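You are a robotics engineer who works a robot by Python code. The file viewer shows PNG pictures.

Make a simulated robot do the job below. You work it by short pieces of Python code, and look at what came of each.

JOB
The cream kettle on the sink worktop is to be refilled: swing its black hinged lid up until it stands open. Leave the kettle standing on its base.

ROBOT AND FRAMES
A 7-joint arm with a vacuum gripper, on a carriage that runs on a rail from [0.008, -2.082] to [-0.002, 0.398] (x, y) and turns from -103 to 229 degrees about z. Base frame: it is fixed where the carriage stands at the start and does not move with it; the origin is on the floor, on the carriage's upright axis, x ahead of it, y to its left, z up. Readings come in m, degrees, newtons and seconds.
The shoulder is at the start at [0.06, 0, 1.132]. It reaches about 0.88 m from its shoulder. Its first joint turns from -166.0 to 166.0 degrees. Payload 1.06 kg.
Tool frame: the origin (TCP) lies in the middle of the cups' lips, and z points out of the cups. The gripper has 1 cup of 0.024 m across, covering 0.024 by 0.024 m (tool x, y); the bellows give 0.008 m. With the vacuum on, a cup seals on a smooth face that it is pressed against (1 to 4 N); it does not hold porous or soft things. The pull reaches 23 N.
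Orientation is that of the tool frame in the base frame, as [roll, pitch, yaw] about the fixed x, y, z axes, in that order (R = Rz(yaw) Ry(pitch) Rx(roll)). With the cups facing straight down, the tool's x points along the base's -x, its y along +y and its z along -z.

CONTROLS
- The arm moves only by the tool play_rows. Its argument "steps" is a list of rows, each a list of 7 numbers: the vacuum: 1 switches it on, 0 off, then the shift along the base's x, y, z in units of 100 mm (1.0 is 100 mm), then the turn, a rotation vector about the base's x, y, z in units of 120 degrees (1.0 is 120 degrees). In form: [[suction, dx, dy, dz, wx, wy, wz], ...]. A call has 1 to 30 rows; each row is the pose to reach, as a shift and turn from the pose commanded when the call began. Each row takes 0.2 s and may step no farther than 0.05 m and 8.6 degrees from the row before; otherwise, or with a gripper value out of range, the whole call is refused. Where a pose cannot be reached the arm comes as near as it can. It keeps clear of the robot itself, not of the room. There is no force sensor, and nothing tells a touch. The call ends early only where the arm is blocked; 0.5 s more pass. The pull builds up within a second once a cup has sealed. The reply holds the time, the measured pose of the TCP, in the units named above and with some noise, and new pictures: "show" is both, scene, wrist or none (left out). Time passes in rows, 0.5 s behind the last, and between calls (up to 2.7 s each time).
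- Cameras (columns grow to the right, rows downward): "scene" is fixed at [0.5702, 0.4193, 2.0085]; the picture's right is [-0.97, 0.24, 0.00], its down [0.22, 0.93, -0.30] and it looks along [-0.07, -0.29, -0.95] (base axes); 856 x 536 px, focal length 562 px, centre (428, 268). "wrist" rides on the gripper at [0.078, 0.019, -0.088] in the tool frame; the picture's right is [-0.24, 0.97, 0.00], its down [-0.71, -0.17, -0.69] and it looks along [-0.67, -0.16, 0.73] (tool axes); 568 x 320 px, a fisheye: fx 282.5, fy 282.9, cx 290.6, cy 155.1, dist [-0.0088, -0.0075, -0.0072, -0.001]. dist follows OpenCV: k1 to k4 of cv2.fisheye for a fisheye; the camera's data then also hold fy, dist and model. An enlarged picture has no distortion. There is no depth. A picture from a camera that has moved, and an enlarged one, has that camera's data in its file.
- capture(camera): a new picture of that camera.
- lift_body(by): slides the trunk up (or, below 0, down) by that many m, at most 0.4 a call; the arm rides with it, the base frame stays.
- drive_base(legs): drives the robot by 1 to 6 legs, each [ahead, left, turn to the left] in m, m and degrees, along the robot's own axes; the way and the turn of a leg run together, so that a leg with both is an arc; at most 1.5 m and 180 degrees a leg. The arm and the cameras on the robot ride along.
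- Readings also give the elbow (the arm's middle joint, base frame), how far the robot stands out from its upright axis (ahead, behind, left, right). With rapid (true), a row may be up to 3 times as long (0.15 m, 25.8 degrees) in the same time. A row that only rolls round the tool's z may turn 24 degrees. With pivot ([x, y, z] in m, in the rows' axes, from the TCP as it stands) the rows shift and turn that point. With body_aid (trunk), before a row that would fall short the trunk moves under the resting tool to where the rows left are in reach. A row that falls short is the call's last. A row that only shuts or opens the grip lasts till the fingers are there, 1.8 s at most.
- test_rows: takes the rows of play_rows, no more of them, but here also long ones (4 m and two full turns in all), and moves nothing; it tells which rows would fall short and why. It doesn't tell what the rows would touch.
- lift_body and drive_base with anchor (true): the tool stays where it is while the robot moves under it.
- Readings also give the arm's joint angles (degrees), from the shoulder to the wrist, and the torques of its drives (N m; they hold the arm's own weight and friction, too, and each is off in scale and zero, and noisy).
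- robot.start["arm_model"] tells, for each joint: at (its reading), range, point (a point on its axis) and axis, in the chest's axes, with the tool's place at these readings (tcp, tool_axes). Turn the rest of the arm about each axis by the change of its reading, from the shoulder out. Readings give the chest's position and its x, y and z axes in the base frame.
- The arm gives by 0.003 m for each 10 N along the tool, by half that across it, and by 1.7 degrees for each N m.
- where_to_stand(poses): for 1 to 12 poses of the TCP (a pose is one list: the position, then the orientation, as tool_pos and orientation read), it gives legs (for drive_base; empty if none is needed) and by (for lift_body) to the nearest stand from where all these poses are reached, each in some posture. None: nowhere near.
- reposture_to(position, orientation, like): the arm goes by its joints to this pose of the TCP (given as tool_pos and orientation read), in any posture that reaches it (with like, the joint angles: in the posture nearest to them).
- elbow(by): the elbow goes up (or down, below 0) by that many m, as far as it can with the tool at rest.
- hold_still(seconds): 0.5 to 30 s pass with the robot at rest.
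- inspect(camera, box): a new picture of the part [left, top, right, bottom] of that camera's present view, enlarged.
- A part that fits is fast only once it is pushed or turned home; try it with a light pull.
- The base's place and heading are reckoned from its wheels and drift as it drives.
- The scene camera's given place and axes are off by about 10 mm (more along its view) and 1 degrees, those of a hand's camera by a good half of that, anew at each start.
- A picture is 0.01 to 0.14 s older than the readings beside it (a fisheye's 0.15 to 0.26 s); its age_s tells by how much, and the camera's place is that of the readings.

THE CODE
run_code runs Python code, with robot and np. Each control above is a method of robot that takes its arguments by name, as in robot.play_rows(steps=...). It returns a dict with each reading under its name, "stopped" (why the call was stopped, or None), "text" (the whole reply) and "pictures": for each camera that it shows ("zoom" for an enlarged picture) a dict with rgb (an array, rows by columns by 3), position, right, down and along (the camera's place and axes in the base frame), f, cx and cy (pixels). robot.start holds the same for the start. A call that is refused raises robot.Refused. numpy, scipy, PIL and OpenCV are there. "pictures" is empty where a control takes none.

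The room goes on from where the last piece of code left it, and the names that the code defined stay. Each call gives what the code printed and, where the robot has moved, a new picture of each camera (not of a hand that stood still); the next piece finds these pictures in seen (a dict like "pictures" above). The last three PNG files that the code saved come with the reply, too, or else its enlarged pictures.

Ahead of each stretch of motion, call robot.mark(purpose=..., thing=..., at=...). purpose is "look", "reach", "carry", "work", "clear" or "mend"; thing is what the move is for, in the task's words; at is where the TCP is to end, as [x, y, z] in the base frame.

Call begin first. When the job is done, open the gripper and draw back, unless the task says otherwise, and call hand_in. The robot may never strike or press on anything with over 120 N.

Request:
begin()

```text
The code runs in /workdir/runs/start0.
time: 0.0
tool_pos: [0.3413, -0.0663, 1.3576]
orientation: [179.9, 0.0, 179.9]
joint angles: [-30.6, -18.2, -31.2, 95.3, -9.5, 100.3, -1.0]
joint torques: [0.1, -1.74, 1.48, -6.62, 0.0, 0.02, -0.01]
elbow: [0.0092, -0.0556, 1.4583]
trunk travel left (down, up): [-0.539, 0.051]
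robot x, y, heading: [0.0018, -0.0008, -0.0]
stands out: [0.383, 0.223, 0.609, 2.292]
chest position: [-0.0003, -0.0015, 1.1331]
chest axes: [[1.0, 0.0, 0.0], [0.0, 1.0, 0.0], [0.0, 0.0, 1.0]]
at 0 s; pictures: scene, wrist
```

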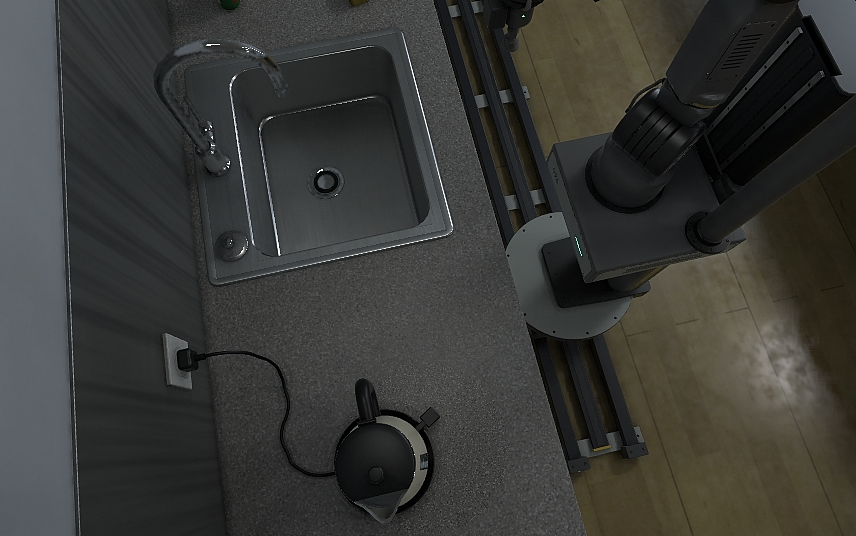

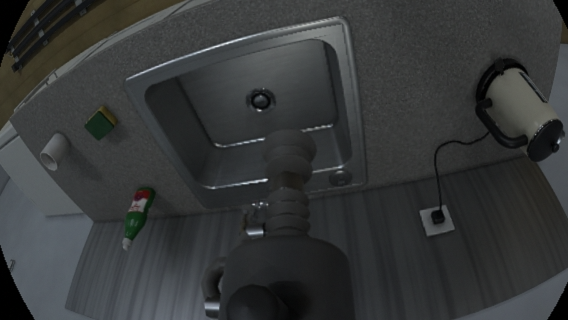

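```python
import json
from PIL import Image
print({k:v for k,v in robot.start.items() if k!='pictures'})
for k,p in robot.start['pictures'].items():
    print(k,{a:b for a,b in p.items() if a!='rgb'})
z1=robot.inspect(camera='scene',box=[300,360,470,536])
z2=robot.inspect(camera='wrist',box=[460,50,568,175])
for z in (z1,z2):
    print({a:b for a,b in z['pictures']['zoom'].items() if a!='rgb'}, z['pictures']['zoom']['rgb'].shape)
def sv(z,name,g=0.6):
    a=z['pictures']['zoom']['rgb'] if 'pictures' in z else z['rgb']
    Image.fromarray((255*(a/255.)**g).astype(np.uint8)).save(name)
sv(z1,'a.png');sv(z2,'b.png')
```

```text
{'stopped': None, 'text': 'time: 0.0\ntool_pos: [0.3413, -0.0663, 1.3576]\norientation: [179.9, 0.0, 179.9]\njoint angles: [-30.6, -18.2, -31.2, 95.3, -9.5, 100.3, -1.0]\njoint torques: [0.1, -1.74, 1.48, -6.62, 0.0, 0.02, -0.01]\nelbow: [0.0092, -0.0556, 1.4583]\ntrunk travel left (down, up): [-0.539, 0.051]\nrobot x, y, heading: [0.0018, -0.0008, -0.0]\nstands out: [0.383, 0.223, 0.609, 2.292]\nchest position: [-0.0003, -0.0015, 1.1331]\nchest axes: [[1.0, 0.0, 0.0], [0.0, 1.0, 0.0], [0.0, 0.0, 1.0]]', 'time': 0.0, 'tool_pos': [0.3413, -0.0663, 1.3576], 'orientation': [179.9, 0.0, 179.9], 'joint angles': [-30.6, -18.2, -31.2, 95.3, -9.5, 100.3, -1.0], 'joint torques': [0.1, -1.74, 1.48, -6.62, 0.0, 0.02, -0.01], 'elbow': [0.0092, -0.0556, 1.4583], 'trunk travel left (down, up)': [-0.539, 0.051], 'robot x, y, heading': [0.0018, -0.0008, -0.0], 'stands out': [0.383, 0.223, 0.609, 2.292], 'chest position': [-0.0003, -0.0015, 1.1331], 'chest axes': [[1.0, 0.0, 0.0], [0.0, 1.0, 0.0], [0.0, 0.0, 1.0]], 'arm_model': {'at': [-30.62, -18.18, -31.19, 95.3, -9.45, 100.25, -0.99], 'range': [[-164.0, 164.0], [-84.0, 118.0], [-147.0, 147.0], [2.0, 147.0], [-164.0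, 164.0], [-115.0, 115.0], [-172.0, 172.0]], 'point': [[0.06, 0.0, -0.1637], [0.06, 0.0, 0.0], [0.0333, -0.0158, 0.0944], [0.0066, -0.0538, 0.3247], [0.1095, -0.0617, 0.3804], [0.3421, -0.0657, 0.4225], [0.3421, -0.0657, 0.3525]], 'axis': [[0.0, 0.0, -1.0], [-0.5093, 0.8606, 0.0], [-0.2685, -0.1589, 0.9501], [-0.0123, 0.9868, 0.1616], [0.9839, -0.0169, 0.1781], [0.0172, 0.9999, 0.0], [0.0, 0.0, -1.0]], 'slides': [False, False, False, False, False, False, False], 'tcp': [0.3421, -0.0657, 0.2245], 'tool_axes': [[-1.0, -0.0001, 0.0], [-0.0001, 1.0, 0.0], [0.0, 0.0, -1.0]]}}
scene {'position': array([0.5702, 0.4193, 2.0085]), 'right': array([-0.9718,  0.236 ,  0.    ]), 'down': array([ 0.2249,  0.9261, -0.3028]), 'along': array([-0.0715, -0.2943, -0.953 ]), 'f': 562.0, 'cx': 428.0, 'cy': 268.0, 'age_s': 0.025}
wrist {'position': array([ 0.2648, -0.0458,  1.4437]), 'right': array([2.343e-01, 9.722e-01, 6.000e-04]), 'down': array([ 0.7077, -0.171 ,  0.6855]), 'along': array([ 0.6665, -0.1602, -0.728 ]), 'f': 282.5, 'cx': 290.6, 'cy': 155.1, 'fy': 282.9, 'dist': array([-0.0088, -0.0075, -0.0072, -0.001 ]), 'model': 'fisheye', 'age_s': 0.181}
{'position': array([0.5702, 0.4193, 2.0085]), 'right': array([-0.9718,  0.236 ,  0.    ]), 'down': array([ 0.2249,  0.9261, -0.3028]), 'along': array([-0.0715, -0.2943, -0.953 ]), 'f': 1711.6, 'cx': 559.0, 'cy': -280.2, 'age_s': 0.025} (536, 856, 3)
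{'position': array([ 0.2648, -0.0458,  1.4437]), 'right': array([2.343e-01, 9.722e-01, 6.000e-04]), 'down': array([ 0.7077, -0.171 ,  0.6855]), 'along': array([ 0.6665, -0.1602, -0.728 ]), 'f': 519.2, 'cx': -358.1, 'cy': 429.4, 'age_s': 0.181} (568, 568, 3)
at 0 s; pictures: a.png, b.png
```

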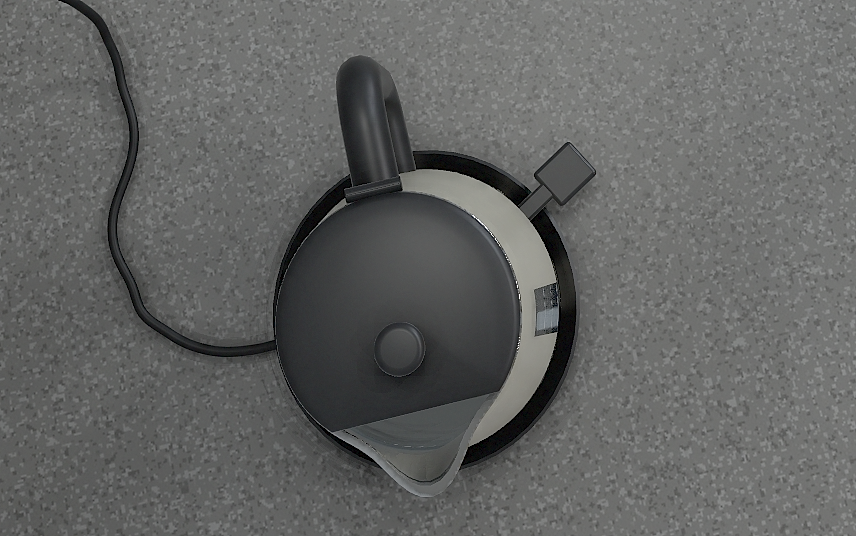

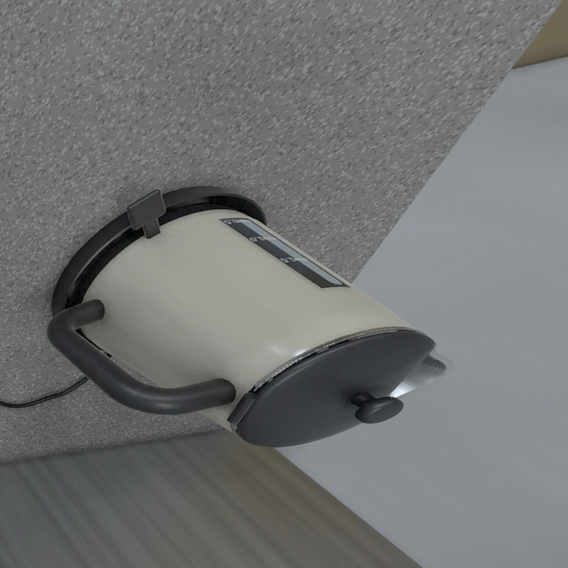

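```python
z3=robot.inspect(camera='scene',box=[320,410,430,530])
z4=robot.inspect(camera='wrist',box=[518,110,568,170])
for z in (z3,z4):
    print({a:b for a,b in z['pictures']['zoom'].items() if a!='rgb'}, z['pictures']['zoom']['rgb'].shape)
def sv(z,name,g=0.6,s=1):
    a=z['pictures']['zoom']['rgb'] if 'pictures' in z else z['rgb']
    im=Image.fromarray((255*(a/255.)**g).astype(np.uint8))
    if s!=1: im=im.resize((int(im.width*s),int(im.height*s)),Image.LANCZOS)
    im.save(name)
sv(z3,'a.png',s=2);sv(z4,'b.png',s=2)
```

```text
{'position': array([0.5702, 0.4193, 2.0085]), 'right': array([-0.9718,  0.236 ,  0.    ]), 'down': array([ 0.2249,  0.9261, -0.3028]), 'along': array([-0.0715, -0.2943, -0.953 ]), 'f': 2510.4, 'cx': 664.7, 'cy': -634.3, 'age_s': 0.025} (536, 856, 3)
{'position': array([ 0.2648, -0.0458,  1.4437]), 'right': array([2.343e-01, 9.722e-01, 6.000e-04]), 'down': array([ 0.7077, -0.171 ,  0.6855]), 'along': array([ 0.6665, -0.1602, -0.728 ]), 'f': 1025.9, 'cx': -1089.0, 'cy': 374.9, 'age_s': 0.181} (568, 568, 3)
at 0 s; pictures: a.png, b.png
```

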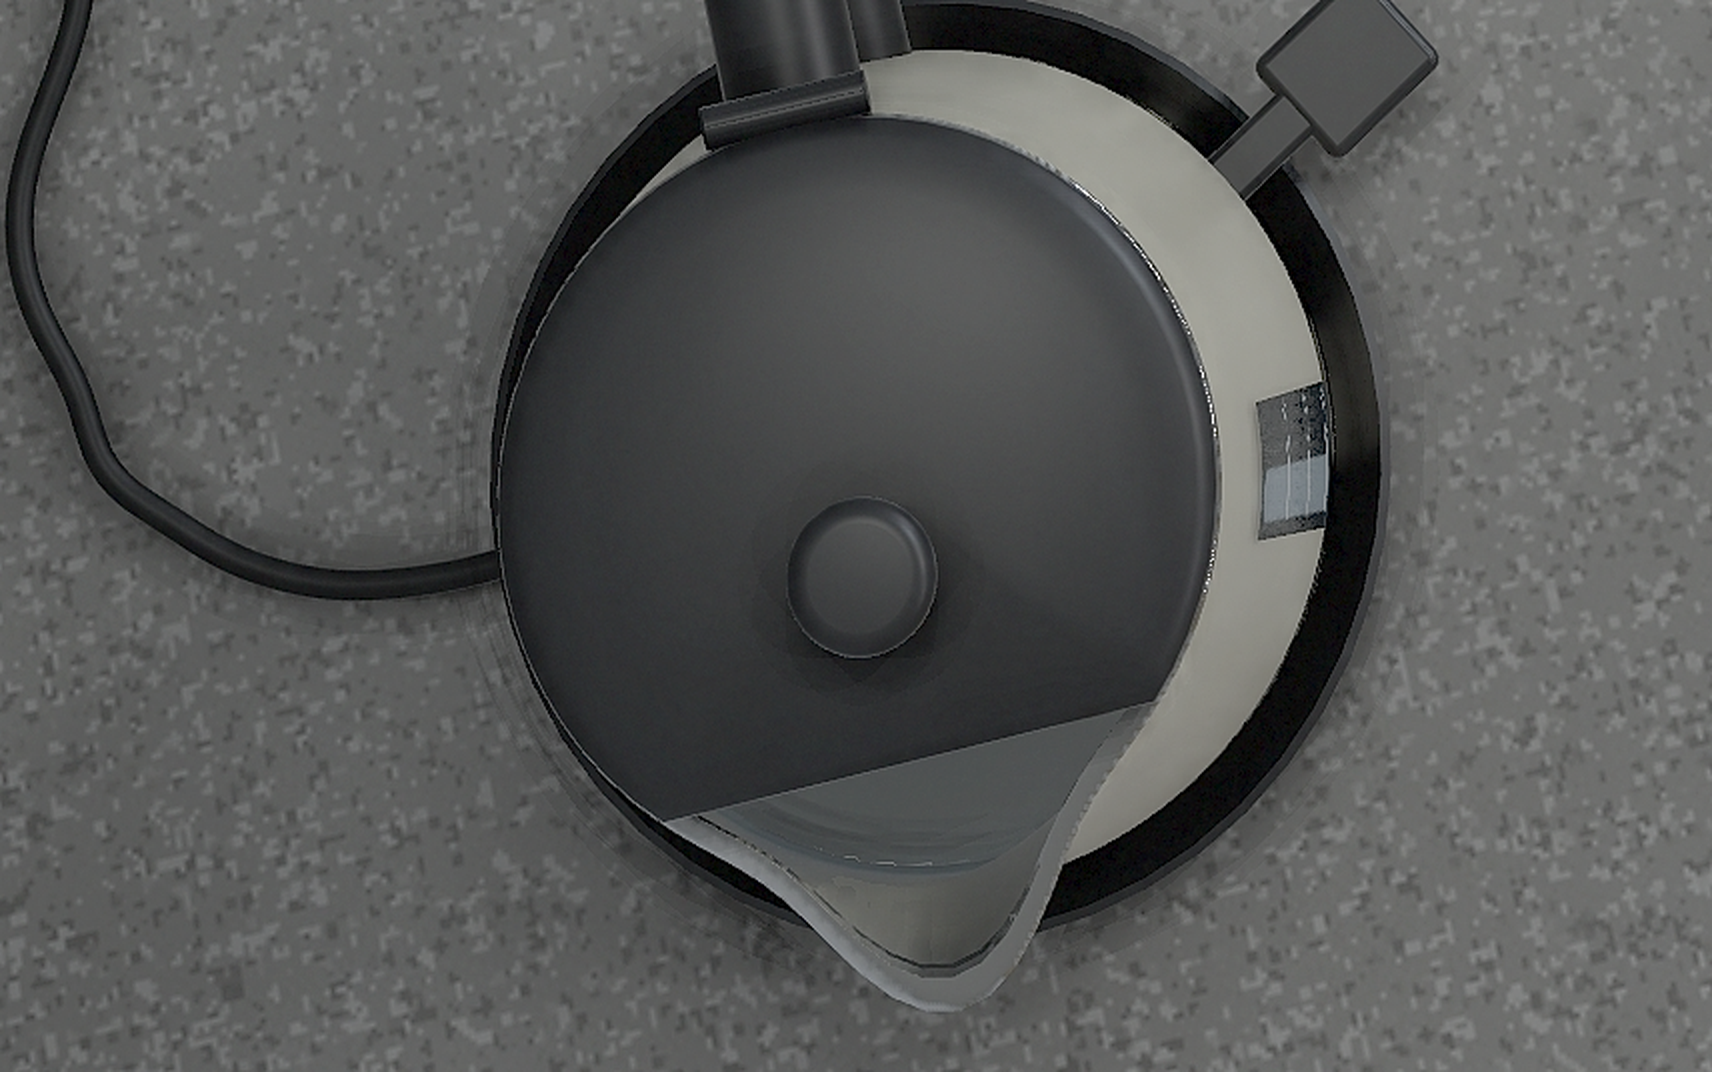

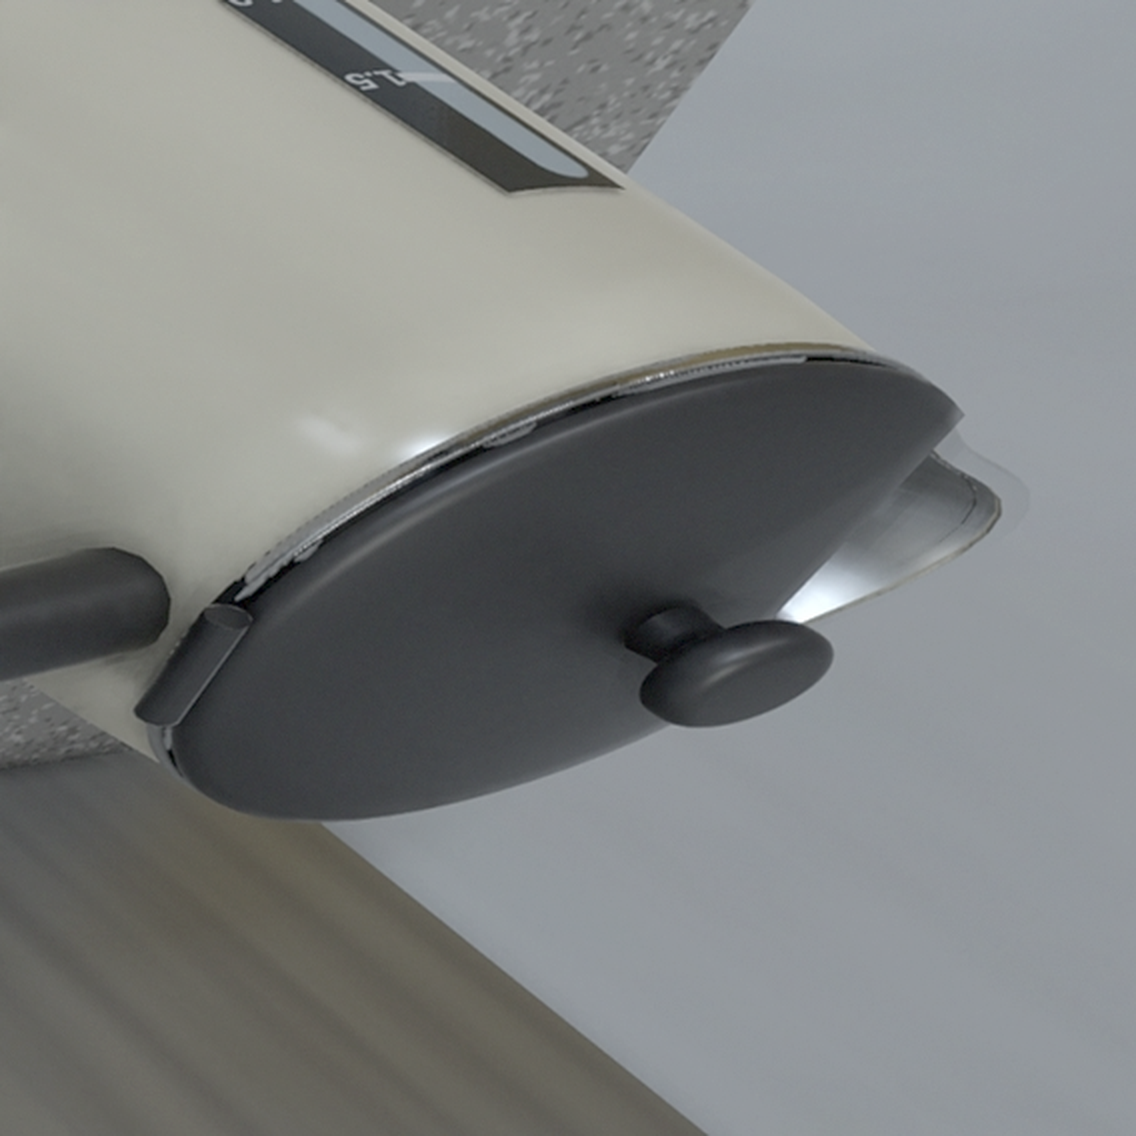

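```python
import cv2
def ray(p,u,v):
    if p.get('model')=='fisheye':
        K=np.array([[p['f'],0,p['cx']],[0,p['fy'],p['cy']],[0,0,1]])
        x,y=cv2.fisheye.undistortPoints(np.array([[[u,v]]],float),K,np.array(p['dist'],float))[0,0]
    else:
        x=(u-p['cx'])/p['f'];y=(v-p['cy'])/p['f']
    d=np.array(p['along'])+x*np.array(p['right'])+y*np.array(p['down'])
    return np.array(p['position']),d/np.linalg.norm(d)
def tri(*rs):
    A=np.zeros((3,3));b=np.zeros(3)
    for o,d in rs:
        M=np.eye(3)-np.outer(d,d);A+=M;b+=M@o
    X=np.linalg.solve(A,b)
    return X,[np.linalg.norm(np.cross(X-o,d)) for o,d in rs]
def proj(p,X):
    d=np.array(X)-p['position']
    c=np.array([d@p['right'],d@p['down'],d@p['along']])
    if p.get('model')=='fisheye':
        K=np.array([[p['f'],0,p['cx']],[0,p['fy'],p['cy']],[0,0,1]])
        return cv2.fisheye.projectPoints(c.reshape(1,1,3),np.zeros(3),np.zeros(3),K,np.array(p['dist'],float))[0][0,0]
    return np.array([p['cx']+p['f']*c[0]/c[2],p['cy']+p['f']*c[1]/c[2]])
def onz(r,z):
    o,d=r;return o+d*(z-o[2])/d[2]
Z1,Z2,Z3,Z4=[z['pictures']['zoom'] for z in (z1,z2,z3,z4)]
np.set_printoptions(precision=4,suppress=True)
pts={'knob':((862,577),(736,673)),'hingeR':((866,92),(229,616)),'hingeL':((704,128),(156,714)),'cornerR':((1155,702),(962,414)),'spout':((940,1012),(1030,497)),'win_top1':((1257,403),(510,193)),'win_top2':((1259,541),(625,189))}
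for k,(a,b) in pts.items():
    print(k,*tri(ray(Z3,a[0]/2,a[1]/2),ray(Z4,b[0]/2,b[1]/2)))
print('lever',*tri(ray(Z1,565,173),ray(Z2,146,210)))
S0=robot.start['pictures']['scene'];W0=robot.start['pictures']['wrist']
for k,a,b in [('drain',(326,181),(261,100)),('sinkc',(452,232),(346,17)),('sinkc2',(401,29),(126,80)),('stopper',(232,245),(340,178)),('plug',(187,359),(438,217))]:
    print(k,*tri(ray(S0,*a),ray(W0,*b)))
```

```text
knob [0.6515 0.4397 1.1454] [np.float64(0.0013887288951535191), np.float64(0.001388728895153346)]
hingeR [0.6369 0.3644 1.1238] [np.float64(0.0012439556468926986), np.float64(0.0012439556468926286)]
hingeL [0.6646 0.3639 1.1238] [np.float64(0.0015695500036830665), np.float64(0.0015695500036831457)]
cornerR [0.6114 0.4699 1.1242] [np.float64(0.0005744162523484768), np.float64(0.0005744162523484081)]
spout [0.6525 0.5108 1.115 ] [np.float64(0.0054239937354166445), np.float64(0.005423993735416372)]
win_top1 [0.5853 0.429  1.0696] [np.float64(0.00048695461487999696), np.float64(0.00048695461488002754)]
win_top2 [0.5902 0.4516 1.069 ] [np.float64(0.000550586297378118), np.float64(0.0005505862973778833)]
lever [0.5542 0.37   0.9494] [np.float64(0.00032177372119900424), np.float64(0.00032177372119901145)]
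drain [ 0.6632 -0.2327  0.7654] [np.float64(0.0069836563133812085), np.float64(0.006983656313381327)]
sinkc [0.4224 0.0215 0.927 ] [np.float64(0.0002868341184116042), np.float64(0.00028683411841146496)]
sinkc2 [ 0.4165 -0.4613  0.9536] [np.float64(0.011115865484879377), np.float64(0.011115865484879596)]
stopper [ 0.8648 -0.0526  0.9229] [np.float64(0.006549651532277436), np.float64(0.006549651532277456)]
plug [0.922  0.1959 1.0733] [np.float64(0.006703283422048876), np.float64(0.006703283422048836)]
at 0 s; pictures: none, as the robot has not moved
```

```python
from scipy.spatial.transform import Rotation as Rot
from scipy.optimize import least_squares
H=np.array([0.651,0.364,1.124]);P=np.array([0.617,0.44,1.131])
R0=Rot.from_euler('xyz',[180,0,180],degrees=True)
poses=[]
for th in [0,30,60,90,110]:
    r=Rot.from_rotvec([np.radians(th),0,0])
    poses.append(list(H+r.apply(P-H))+list((r*R0).as_euler('xyz',degrees=True)))
poses.append([0.617,0.44,1.21,180,0,180])
poses.append([0.60,0.26,1.22]+poses[3][3:])
poses=[[float(x) for x in p] for p in poses]
print(np.array(poses))
print(robot.where_to_stand(poses=poses)['text'])
# knob stem base height
def closest_z(r,xy):
    o,d=r;t=((np.array(xy)-o[:2])@d[:2])/(d[:2]@d[:2]);return o+t*d
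for k,uv in [('stem base',(666,634)),('knob top',(748,684))]:
    print(k,closest_z(ray(Z4,uv[0]/2,uv[1]/2),(0.6515,0.4397)))
for uv in [(500,480),(1217,470),(870,116),(665,821),(1155,702),(600,240),(1100,210),(560,710)]:
    print(uv,onz(ray(Z3,uv[0]/2,uv[1]/2),1.124))
```

```text
[[  0.617    0.44     1.131  180.       0.     180.    ]
 [  0.617    0.4263   1.1681 150.       0.     180.    ]
 [  0.617    0.3959   1.1933 120.       0.     180.    ]
 [  0.617    0.357    1.2     90.       0.     180.    ]
 [  0.617    0.3314   1.193   70.       0.     180.    ]
 [  0.617    0.44     1.21   180.       0.     180.    ]
 [  0.6      0.26     1.22    90.       0.     180.    ]]
legs: [[-0.0011, 0.3037, 0.0]]
by: 0.0
stem base [0.651  0.4401 1.1328]
knob top [0.6507 0.4403 1.1481]
(500, 480) [0.7101 0.4103 1.124 ]
(1217, 470) [0.5937 0.4369 1.124 ]
(870, 116) [0.638  0.3677 1.124 ]
(665, 821) [0.6937 0.4684 1.124 ]
(1155, 702) [0.6119 0.4696 1.124 ]
(600, 240) [0.6865 0.3767 1.124 ]
(1100, 210) [0.6034 0.3918 1.124 ]
(560, 710) [0.7072 0.4478 1.124 ]
at 0 s; pictures: scene, wrist
```

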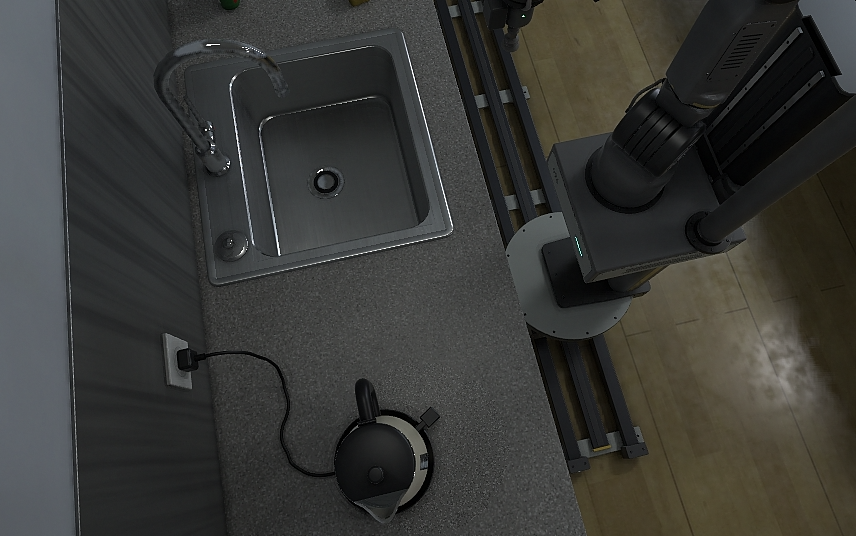

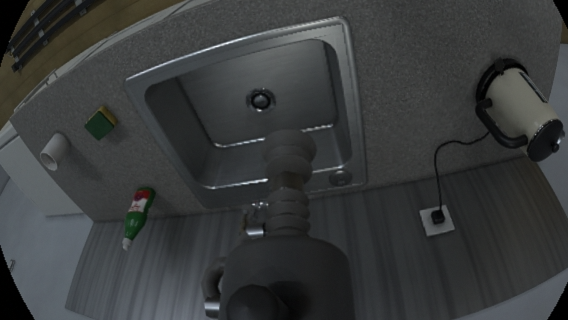

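```python
robot.mark(purpose='reach',thing='black hinged lid of the kettle',at=[0.341,0.237,1.358])
r=robot.drive_base(legs=[[-0.0011,0.3037,0.0]])
print(r['text'])
w1=robot.capture(camera='wrist');W1=w1['pictures']['wrist']
u,v=proj(W1,[0.652,0.43,1.125]);print(u,v)
z5=robot.inspect(camera='wrist',box=[int(u-50),int(v-50),int(u+50),int(v+50)]);Z5=z5['pictures']['zoom']
print({a:b for a,b in Z5.items() if a!='rgb'})
sv(z5,'a.png',s=2)
```

```text
time: 2.3
tool_pos: [0.3409, 0.2359, 1.3574]
orientation: [-180.0, 0.0, 179.7]
joint angles: [-30.6, -18.2, -31.2, 95.3, -9.5, 100.3, -1.0]
joint torques: [0.05, -1.77, 1.46, -6.61, 0.0, 0.03, 0.01]
elbow: [0.0065, 0.248, 1.4553]
trunk travel left (down, up): [-0.539, 0.051]
robot x, y, heading: [-0.0037, 0.3061, -0.5]
stands out: [0.383, 0.223, 0.306, 2.596]
chest position: [-0.0013, 0.3033, 1.1317]
chest axes: [[1.0, -0.0054, 0.0], [0.0054, 1.0, -0.0001], [0.0, 0.0001, 1.0]]
435.7531113177721 169.16636335959782
{'position': array([0.2632, 0.2565, 1.4448]), 'right': array([ 0.2415,  0.9704, -0.0003]), 'down': array([ 0.7071, -0.1758,  0.6849]), 'along': array([ 0.6646, -0.1655, -0.7287]), 'f': 1129.4, 'cx': -392.9, 'cy': 213.9, 'age_s': 0.196}
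at 2 s; pictures: scene, wrist, a.png
```

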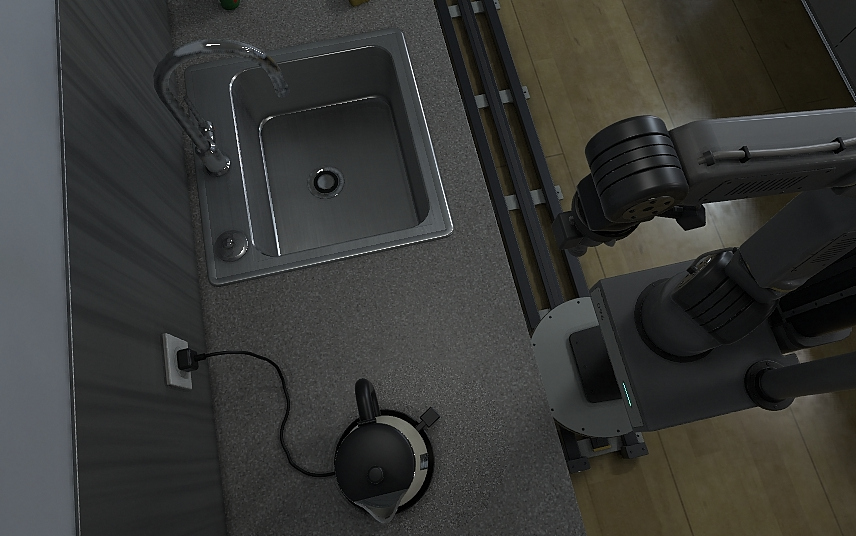

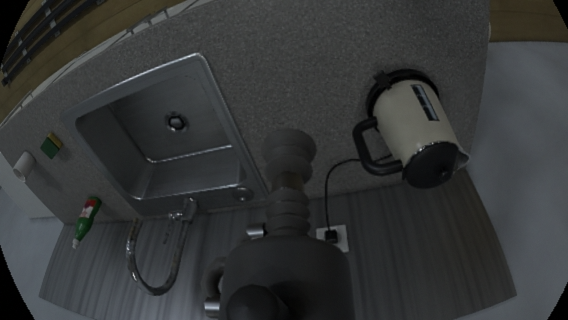

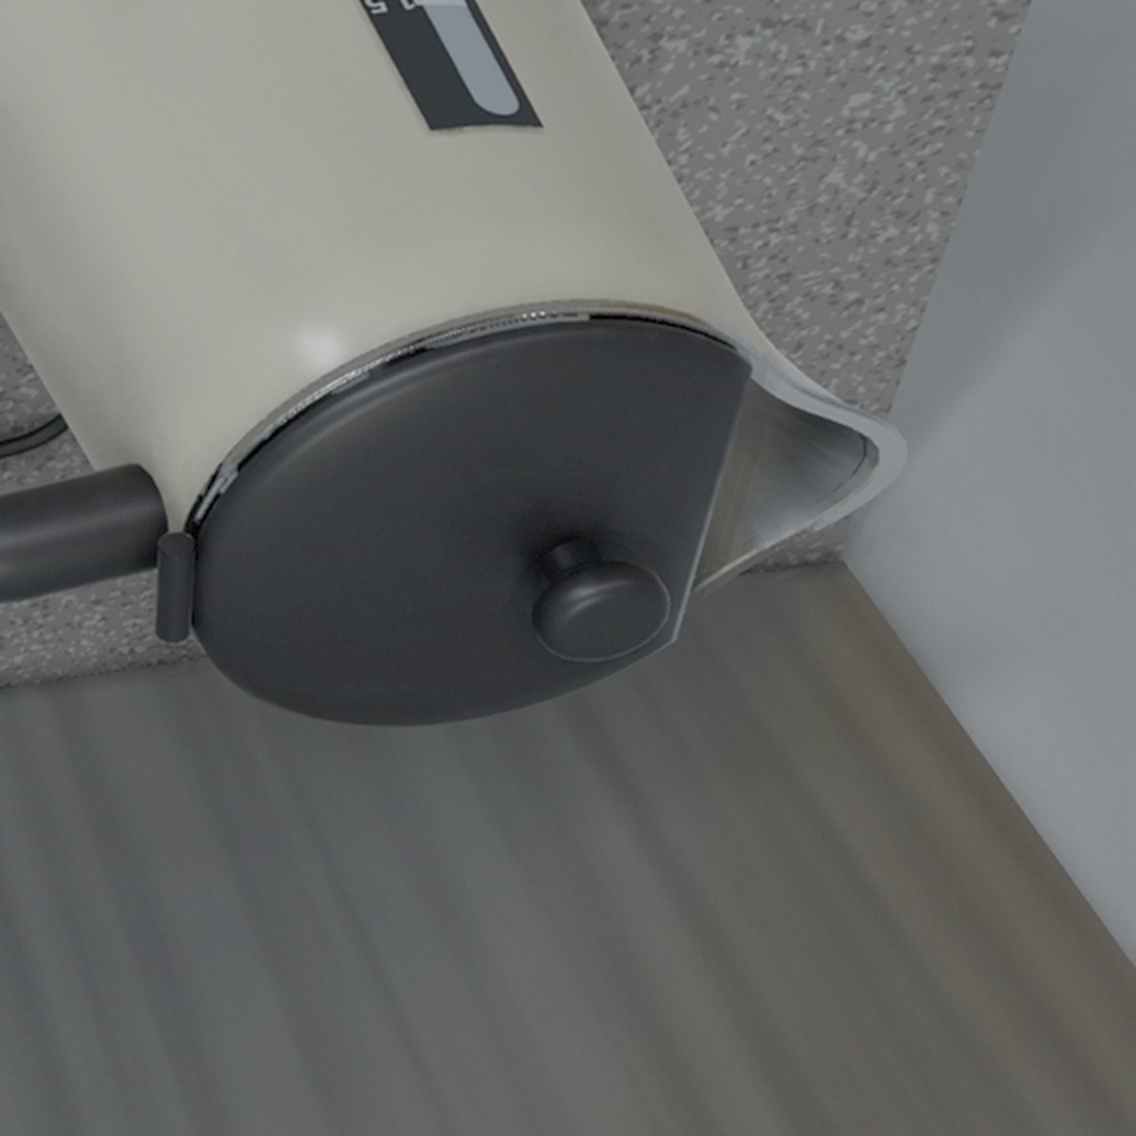

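```python
obs={'knob':((862,577),(736,673),(601,611)),'hingeR':((866,92),(229,616),(177,544)),'hingeL':((704,128),(156,714),(172,631)),'cornerR':((1155,702),(962,414),(751,366)),'cornerL':((665,821),None,(676,641)),'win_top1':((1257,403),(510,193),(431,129)),'win_top2':((1259,541),(625,189),(542,126))}
for k,o in obs.items():
    rs=[ray(Z,a[0]/2,a[1]/2) for Z,a in zip((Z3,Z4,Z5),o) if a]
    X,e=tri(*rs);print(k,X,np.array(e), 'scene+w1',tri(rs[0],rs[-1])[0], 'w0+w1',tri(rs[1],rs[-1])[0] if len(rs)==3 else '')
def rows_to(p0,Ra,wps,suc):
    return [[suc,*((np.array(p)-p0)/0.1),*((Rb*Ra.inv()).as_rotvec(degrees=True)/120)] for p,Rb in wps]
def cur(r):
    return np.array(r['tool_pos']),Rot.from_euler('xyz',r['orientation'],degrees=True)
p0,Ra=cur(r)
tilt=Rot.from_rotvec([0,-np.radians(5),0])
Rg=tilt*R0
print('tool z',Rg.apply([0,0,1]))
wps=[([0.612,0.44,1.19],Rg),(P,Rg)]
for th in range(10,111,10):
    q=Rot.from_rotvec([np.radians(th),0,0]);wps.append((H+q.apply(P-H),q*Rg))
t=robot.test_rows(steps=[[float(x) for x in a] for a in rows_to(p0,Ra,wps,0)]);print(t['text'])
```

```text
knob [0.6514 0.4406 1.145 ] [0.0021 0.0008 0.0014] scene+w1 [0.6519 0.4404 1.1446] w0+w1 [0.6517 0.4422 1.1442]
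hingeR [0.6369 0.3657 1.1231] [0.0023 0.0004 0.0019] scene+w1 [0.6372 0.3655 1.123 ] w0+w1 [0.6384 0.368  1.1213]
hingeL [0.6647 0.3654 1.1231] [0.0028 0.0006 0.0023] scene+w1 [0.665  0.3653 1.1229] w0+w1 [0.6665 0.3682 1.121 ]
cornerR [0.6113 0.4704 1.1239] [0.001  0.0003 0.0008] scene+w1 [0.6115 0.4704 1.1235] w0+w1 [0.6115 0.4714 1.1234]
cornerL [0.6928 0.4701 1.124 ] [0.002 0.002] scene+w1 [0.6928 0.4701 1.124 ] w0+w1 
win_top1 [0.5852 0.4298 1.0692] [0.0012 0.0001 0.0012] scene+w1 [0.5851 0.4298 1.0692] w0+w1 [0.5863 0.4318 1.0675]
win_top2 [0.5901 0.4522 1.0687] [0.001  0.0002 0.0009] scene+w1 [0.5902 0.4521 1.0686] w0+w1 [0.5907 0.4535 1.0677]
tool z [ 0.0872  0.     -0.9962]
every row is in reach
at 2 s; pictures: scene, wrist
```

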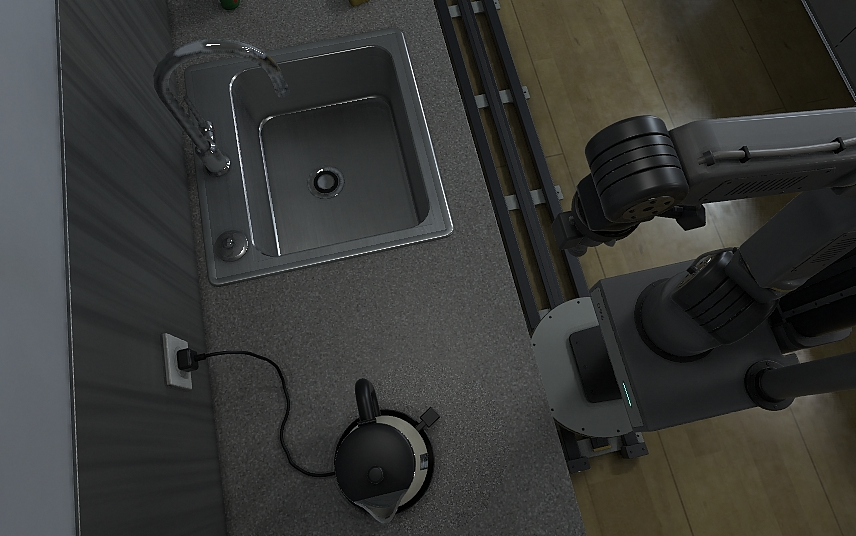

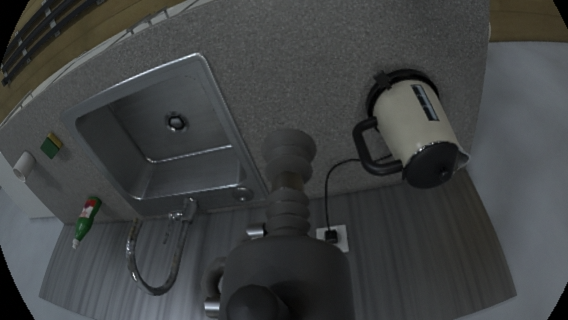

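```python
def play(wps,suc,p0,Ra,**kw):
    return robot.play_rows(steps=[[float(x) for x in a] for a in rows_to(p0,Ra,wps,suc)],**kw)
p0,Ra=cur(r)
tgt=np.array([0.613,0.437,1.18])
c1=np.array([0.60,0.43,1.29])
n=14;wps=[]
for i in range(1,n+1):
    s=i/n;s=0.5*(s+ (3*s*s-2*s**3))
    p=(1-s)**2*p0+2*s*(1-s)*c1+s*s*tgt
    wps.append((p,Rot.from_rotvec(s*(Rg*Ra.inv()).as_rotvec())*Ra))
pp=np.array([p0]+[w[0] for w in wps]);print(np.linalg.norm(np.diff(pp,axis=0),axis=1))
robot.mark(purpose='reach',thing='black hinged lid of the kettle',at=[float(x) for x in tgt])
r=play(wps,0,p0,Ra);print(r['text'])
cmd_p,cmd_R=tgt.copy(),Rg
w2=robot.capture(camera='wrist');W2=w2['pictures']['wrist']
u,v=proj(W2,[0.652,0.43,1.125]);print(u,v)
z6=robot.inspect(camera='wrist',box=[int(u-120),max(0,int(v-120)),int(u+120),max(0,int(v-120))+240]);Z6=z6['pictures']['zoom']
print({a:b for a,b in Z6.items() if a!='rgb'})
sv(z6,'a.png',s=2)
```

```text
[0.0279 0.0348 0.0392 0.0412 0.0411 0.0392 0.036  0.032  0.0276 0.0233
 0.0194 0.0159 0.0127 0.0096]
time: 5.6
tool_pos: [0.6119, 0.4377, 1.1805]
orientation: [-179.8, 5.0, 179.9]
joint angles: [-31.2, 33.5, -27.4, 68.1, 14.2, 76.8, 5.6]
joint torques: [0.05, -15.9, -1.9, -6.73, -0.06, -0.03, 0.02]
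elbow: [0.2482, 0.3967, 1.3899]
joints allow a turn about the tool's z of: [180.0, -190.0]
trunk travel left (down, up): [-0.539, 0.051]
robot x, y, heading: [-0.0037, 0.3066, -0.5]
stands out: [0.648, 0.223, 0.305, 2.597]
chest position: [-0.0014, 0.3042, 1.1327]
chest axes: [[1.0, -0.0054, 0.0001], [0.0054, 1.0, 0.0], [-0.0001, 0.0, 1.0]]
289.3778725735452 131.2696294457299
{'position': array([0.5269, 0.4586, 1.2612]), 'right': array([0.235 , 0.9719, 0.0177]), 'down': array([ 0.6458, -0.1697,  0.7444]), 'along': array([ 0.7264, -0.1636, -0.6674]), 'f': 562.8, 'cx': 288.2, 'cy': 347.8, 'age_s': 0.186}
at 6 s; pictures: scene, wrist, a.png
```

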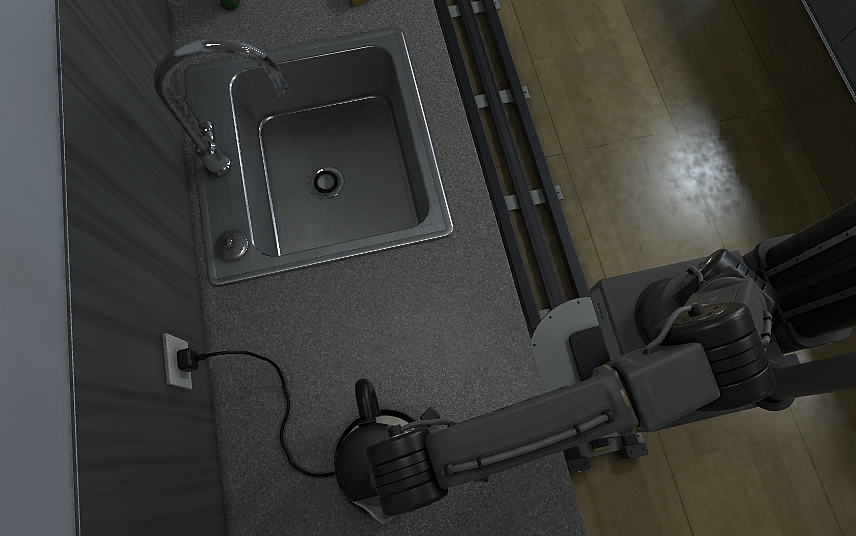

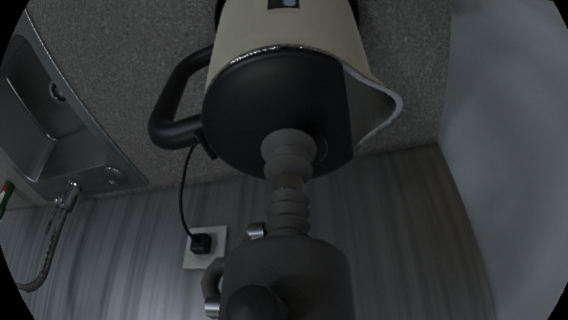

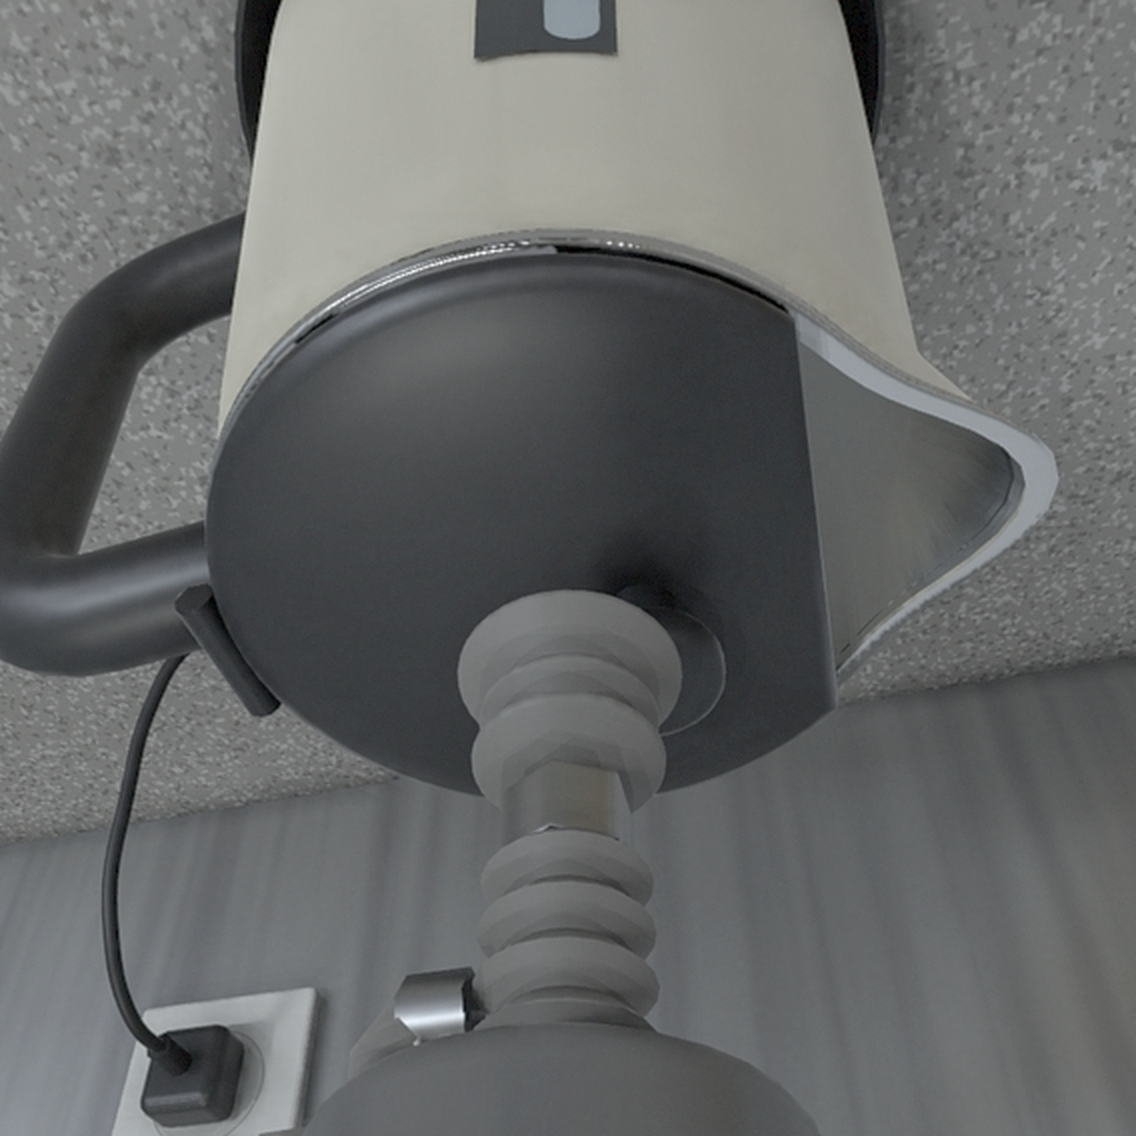

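```python
obs={'knob':((862,577),(736,673),(601,611),None),'hingeR':((866,92),(229,616),(177,544),(193,600)),'hingeL':((704,128),(156,714),(172,631),(264,705)),'cornerR':((1155,702),(962,414),(751,366),(795,320)),'cornerL':((665,821),None,(676,641),(835,708)),'win_top1':((1257,403),(510,193),(431,129),(475,60)),'win_top2':((1259,541),(625,189),(542,126),(617,55))}
Zs=[Z3,Z4,Z5,Z6]
for k,o in obs.items():
    rs=[ray(Z,a[0]/2,a[1]/2) for Z,a in zip(Zs,o) if a]
    X,e=tri(*rs);print(k,X,np.array(e))
pT,RT=cur(r)
lip=[pT+RT.apply([0.012*np.cos(a),0.012*np.sin(a),0]) for a in np.linspace(0,2*np.pi,73)]
L=np.array([proj(Z6,x) for x in lip])*2
print('lip pred',L.min(0),L.max(0))
def adj(Z,x,dpos=np.zeros(3)):
    B=np.array([Z['right'],Z['down'],Z['along']]).T
    B2=B@Rot.from_rotvec(x[3:6]).as_matrix()
    d=dict(Z);d['position']=Z['position']+B@x[:3]+dpos;d['right'],d['down'],d['along']=B2.T
    return d
keys=list(obs)
X0=np.array([tri(*[ray(Z,a[0]/2,a[1]/2) for Z,a in zip(Zs,obs[k]) if a])[0] for k in keys])
def cams(x):
    return [adj(Z3,x[0:6]),adj(adj(Z4,x[6:12],x[12:15]),np.r_[0,0,0,x[18:21]]),adj(adj(Z5,x[6:12],x[15:18]),np.r_[0,0,0,x[21:24]]),adj(Z6,x[6:12])]
def res(x):
    C=cams(x);X=x[24:].reshape(-1,3);o=[]
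    for k,Xk in zip(keys,X):
        for c,a in zip(C,obs[k]):
            if a:o+=list((proj(c,Xk)*2-a)/2.5)
    L=np.array([proj(C[3],q) for q in lip])*2
    o+=[(L[:,0].min()-458)/3,(L[:,0].max()-682)/3,(L[:,1].min()-590)/3]
    o+=list(x[0:3]/0.01)+list(x[3:6]/0.017)+list(x[6:9]/0.005)+list(x[9:12]/0.01)+list(x[12:15]/0.003)+list(x[15:18]/0.001)+list(x[18:21]/0.005)+list(x[21:24]/0.002)
    return np.array(o)
s=least_squares(res,np.r_[np.zeros(24),X0.ravel()],x_scale=0.01)
print(s.cost,s.x[:24].reshape(-1,3))
cov=np.linalg.inv(s.jac.T@s.jac);sd=np.sqrt(np.diag(cov))[24:].reshape(-1,3)
XB=dict(zip(keys,s.x[24:].reshape(-1,3)))
for k,e in zip(keys,sd):print(k,XB[k],e)
C=cams(s.x);wcal=s.x[6:12].copy();scal=s.x[:6].copy()
# front edge profile
a,b=XB['cornerR'],XB['cornerL'];nn=np.cross(b-a,[0,0,1]);nn/=np.linalg.norm(nn)
for uv in [(795,320),(803,400),(812,480),(822,560),(831,640),(835,690)]:
    o,d=ray(C[3],uv[0]/2,uv[1]/2);print(uv,o+d*((a-o)@nn)/(d@nn))
print('stem base',closest_z(ray(C[1],333,317),XB['knob'][:2]),closest_z(ray(C[2],566/2,562/2),XB['knob'][:2]))
```

```text
knob [0.6514 0.4406 1.145 ] [0.0021 0.0008 0.0014]
hingeR [0.6379 0.3665 1.1221] [0.003  0.0006 0.0014 0.0015]
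hingeL [0.6657 0.3663 1.1221] [0.0035 0.0007 0.0017 0.0015]
cornerR [0.6113 0.4706 1.1237] [0.0012 0.0003 0.0006 0.0005]
cornerL [0.6929 0.4704 1.1235] [0.0022 0.0018 0.0005]
win_top1 [0.5859 0.4304 1.0686] [0.0017 0.0002 0.0011 0.0013]
win_top2 [0.5907 0.4526 1.0684] [0.0012 0.0004 0.0009 0.0011]
lip pred [445.9089 590.1925] [673.3827 758.5002]
5.388363692327899 [[ 0.0023  0.0036  0.013 ]
 [-0.0018 -0.0055 -0.0076]
 [-0.0006  0.0004 -0.0019]
 [ 0.0019 -0.0037  0.002 ]
 [-0.0005 -0.0004  0.0003]
 [-0.0001 -0.0001  0.0001]
 [-0.0019  0.0001 -0.0029]
 [-0.0004 -0.0001 -0.0005]]
knob [0.6517 0.4405 1.144 ] [0.0016 0.0006 0.0019]
hingeR [0.638  0.366  1.1215] [0.0016 0.0007 0.0018]
hingeL [0.6657 0.3657 1.1215] [0.0017 0.0007 0.0019]
cornerR [0.6114 0.4703 1.1224] [0.0016 0.0006 0.0019]
cornerL [0.692  0.4698 1.1239] [0.0018 0.0006 0.002 ]
win_top1 [0.5862 0.43   1.0671] [0.0016 0.0009 0.002 ]
win_top2 [0.591  0.4522 1.0669] [0.0016 0.0008 0.002 ]
(795, 320) [0.6104 0.4703 1.1232]
(803, 400) [0.6237 0.4702 1.1227]
(812, 480) [0.6376 0.4701 1.1238]
(822, 560) [0.6516 0.4701 1.1267]
(831, 640) [0.6688 0.47   1.1282]
(835, 690) [0.6842 0.4699 1.1262]
stem base [0.6521 0.4401 1.1314] [0.6521 0.4396 1.1303]
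at 6 s; pictures: none, as the robot has not moved
```

```python
tgt=np.array([0.6195,0.4365,1.125])
wps=[(cmd_p+(tgt-cmd_p)*s,Rg) for s in (0.25,0.5,0.7,0.84,0.93,1.0,1.0,1.0)]
robot.mark(purpose='reach',thing='black hinged lid of the kettle',at=[float(x) for x in tgt])
st=[[float(x) for x in a] for a in rows_to(cmd_p,cmd_R,wps,1)]
for a in st[:3]:a[0]=0
r=robot.play_rows(steps=st);print(r['text'])
cmd_p=tgt.copy()
z7=robot.inspect(camera='wrist',box=[130,20,430,320]);Z7=z7['pictures']['zoom']
sv(z7,'a.png',s=2)
```

```text
time: 7.2
tool_pos: [0.6184, 0.4359, 1.1287]
orientation: [-179.8, 5.5, 180.0]
joint angles: [-30.8, 35.7, -26.3, 73.1, 14.8, 69.3, 4.8]
joint torques: [1.14, 2.27, 0.51, 4.67, -0.12, -0.3, -0.03]
elbow: [0.2582, 0.4007, 1.3831]
joints allow a turn about the tool's z of: [190.0, -190.0]
trunk travel left (down, up): [-0.539, 0.051]
robot x, y, heading: [-0.0037, 0.3066, -0.5]
stands out: [0.654, 0.223, 0.305, 2.597]
chest position: [-0.0012, 0.3027, 1.1334]
chest axes: [[1.0, -0.0053, 0.001], [0.0053, 1.0, 0.0001], [-0.001, -0.0001, 1.0]]
at 7 s; pictures: scene, wrist, a.png
```

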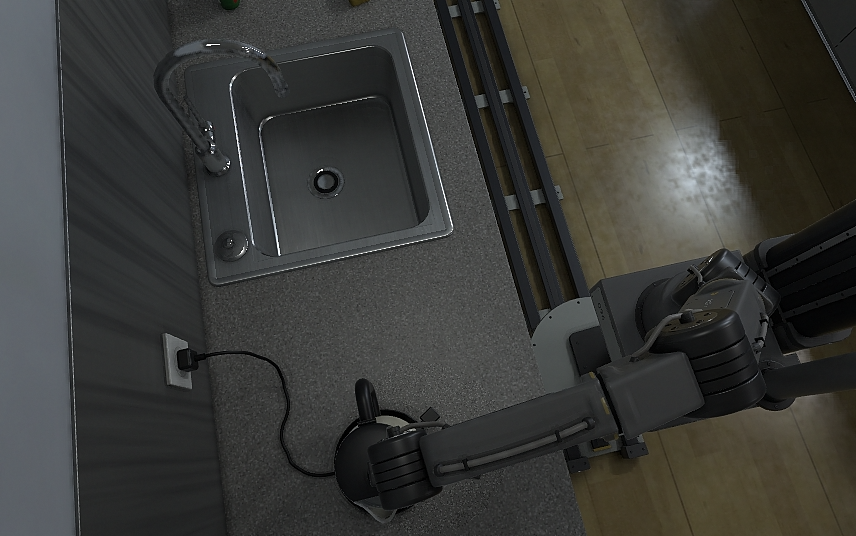

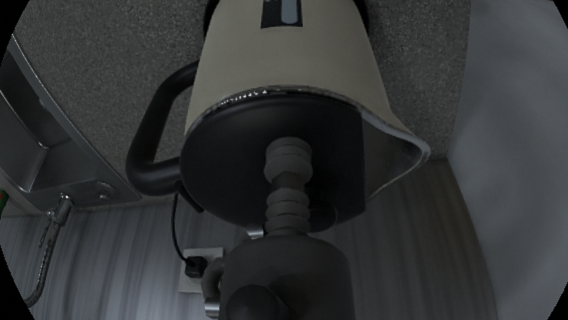

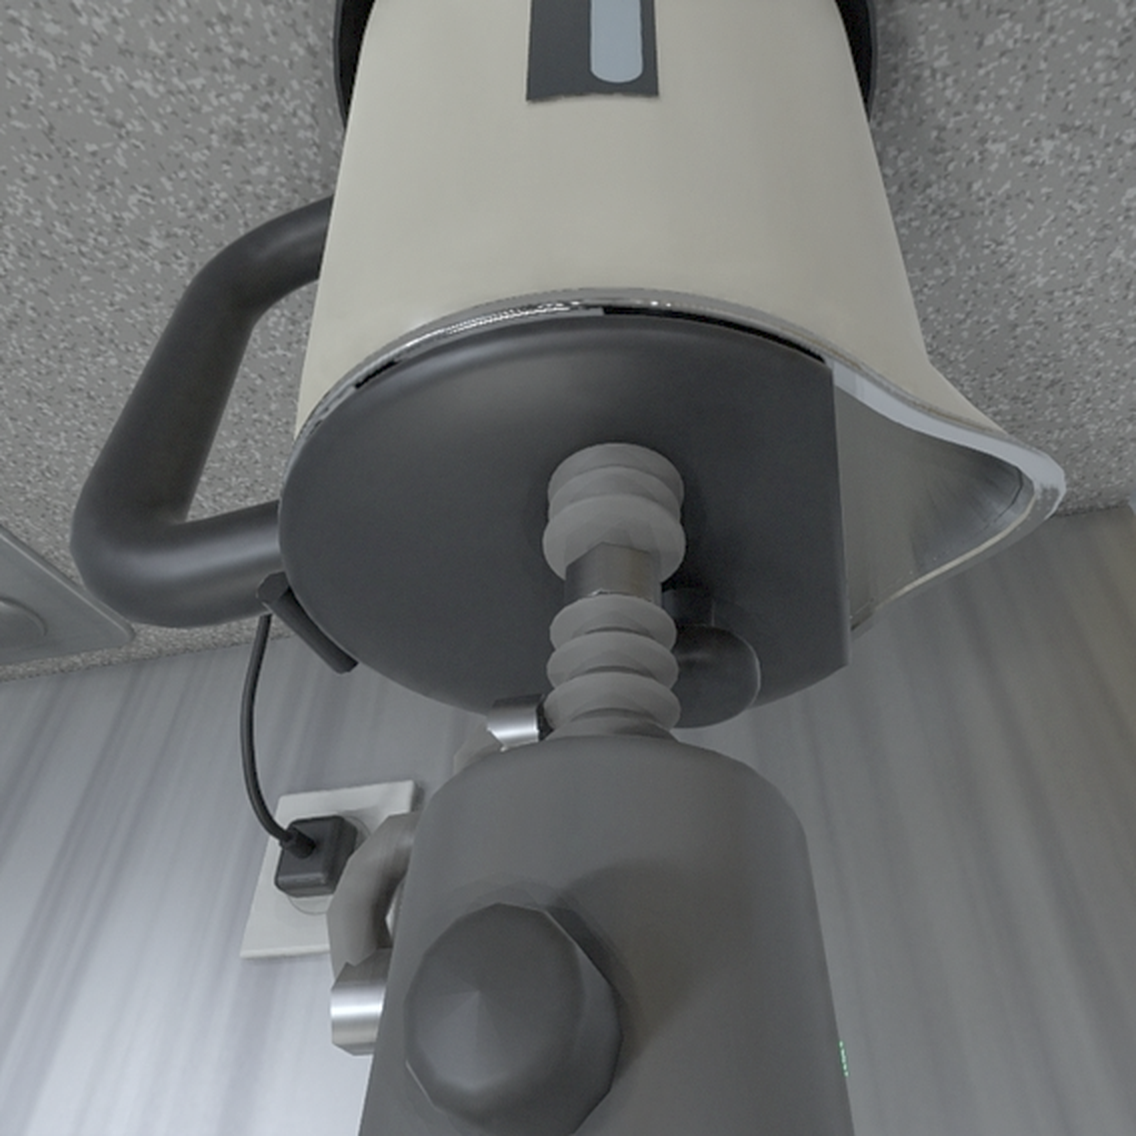

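```python
print({a:b for a,b in Z7.items() if a!='rgb'})
C7=adj(Z7,wcal)
o7={'hingeR':(271,588),'hingeL':(347,662),'cornerR':(831,368),'cornerL':(848,664),'win_top1':(527,101),'win_top2':(659,97)}
for k,a in o7.items():
    print(k,a,proj(C7,XB[k])*2, tri(ray(C7,a[0]/2,a[1]/2),ray(C[3],*(np.array(obs[k][3])/2)))[0])
print('knob',proj(C7,XB['knob'])*2)
pT,RT=cur(r)
for dz in (0,-0.002,-0.004,-0.006,-0.008):
  for rad in (0.012,0.0095):
    L=np.array([proj(C7,pT+RT.apply([rad*np.cos(a),rad*np.sin(a),dz])) for a in np.linspace(0,2*np.pi,73)])*2
    print(dz,rad,L.min(0),L.max(0))
za=robot.inspect(camera='wrist',box=[250,115,330,195]);sv(za,'a.png',g=0.5,s=1.5)
zb=robot.inspect(camera='wrist',box=[160,160,230,230]);sv(zb,'b.png',g=0.45,s=1.5)
print({a:b for a,b in zb['pictures']['zoom'].items() if a!='rgb'})
```

```text
{'position': array([0.5315, 0.4572, 1.2095]), 'right': array([0.2354, 0.9717, 0.0181]), 'down': array([ 0.6391, -0.1688,  0.7504]), 'along': array([ 0.7322, -0.1651, -0.6607]), 'f': 411.0, 'cx': 309.8, 'cy': 247.7, 'age_s': 0.205}
hingeR (271, 588) [276.6519 588.8703] [0.638  0.3653 1.1214]
hingeL (347, 662) [346.8686 662.1488] [0.6668 0.3651 1.1208]
cornerR (831, 368) [839.8323 376.6561] [0.6143 0.4704 1.1171]
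cornerL (848, 664) [855.6078 665.7744] [0.6943 0.4692 1.122 ]
win_top1 (527, 101) [531.4116 101.2712] [0.5857 0.4298 1.0682]
win_top2 (659, 97) [663.8588  95.9209] [0.5917 0.4517 1.0652]
knob [692.4992 679.0598]
0 0.012 [534.696  420.2596] [696.1929 539.9166]
0 0.0095 [551.5704 434.3046] [679.3027 528.8738]
-0.002 0.012 [533.6308 429.2585] [697.0884 549.1245]
-0.002 0.0095 [550.7156 443.3483] [679.9927 538.0787]
-0.004 0.012 [532.5394 438.4935] [698.006  558.5429]
-0.004 0.0095 [549.8398 452.6256] [680.6997 547.4969]
-0.006 0.012 [531.4208 447.974 ] [698.9463 568.1791]
-0.006 0.0095 [548.9424 462.1457] [681.4242 557.1359]
-0.008 0.012 [530.2739 457.7099] [699.9103 578.0407]
-0.008 0.0095 [548.0225 471.9183] [682.167  567.0035]
{'position': array([0.5315, 0.4572, 1.2095]), 'right': array([0.2354, 0.9717, 0.0181]), 'down': array([ 0.6391, -0.1688,  0.7504]), 'along': array([ 0.7322, -0.1651, -0.6607]), 'f': 1921.6, 'cx': 987.2, 'cy': -15.7, 'age_s': 0.205}
at 7 s; pictures: a.png, b.png
```

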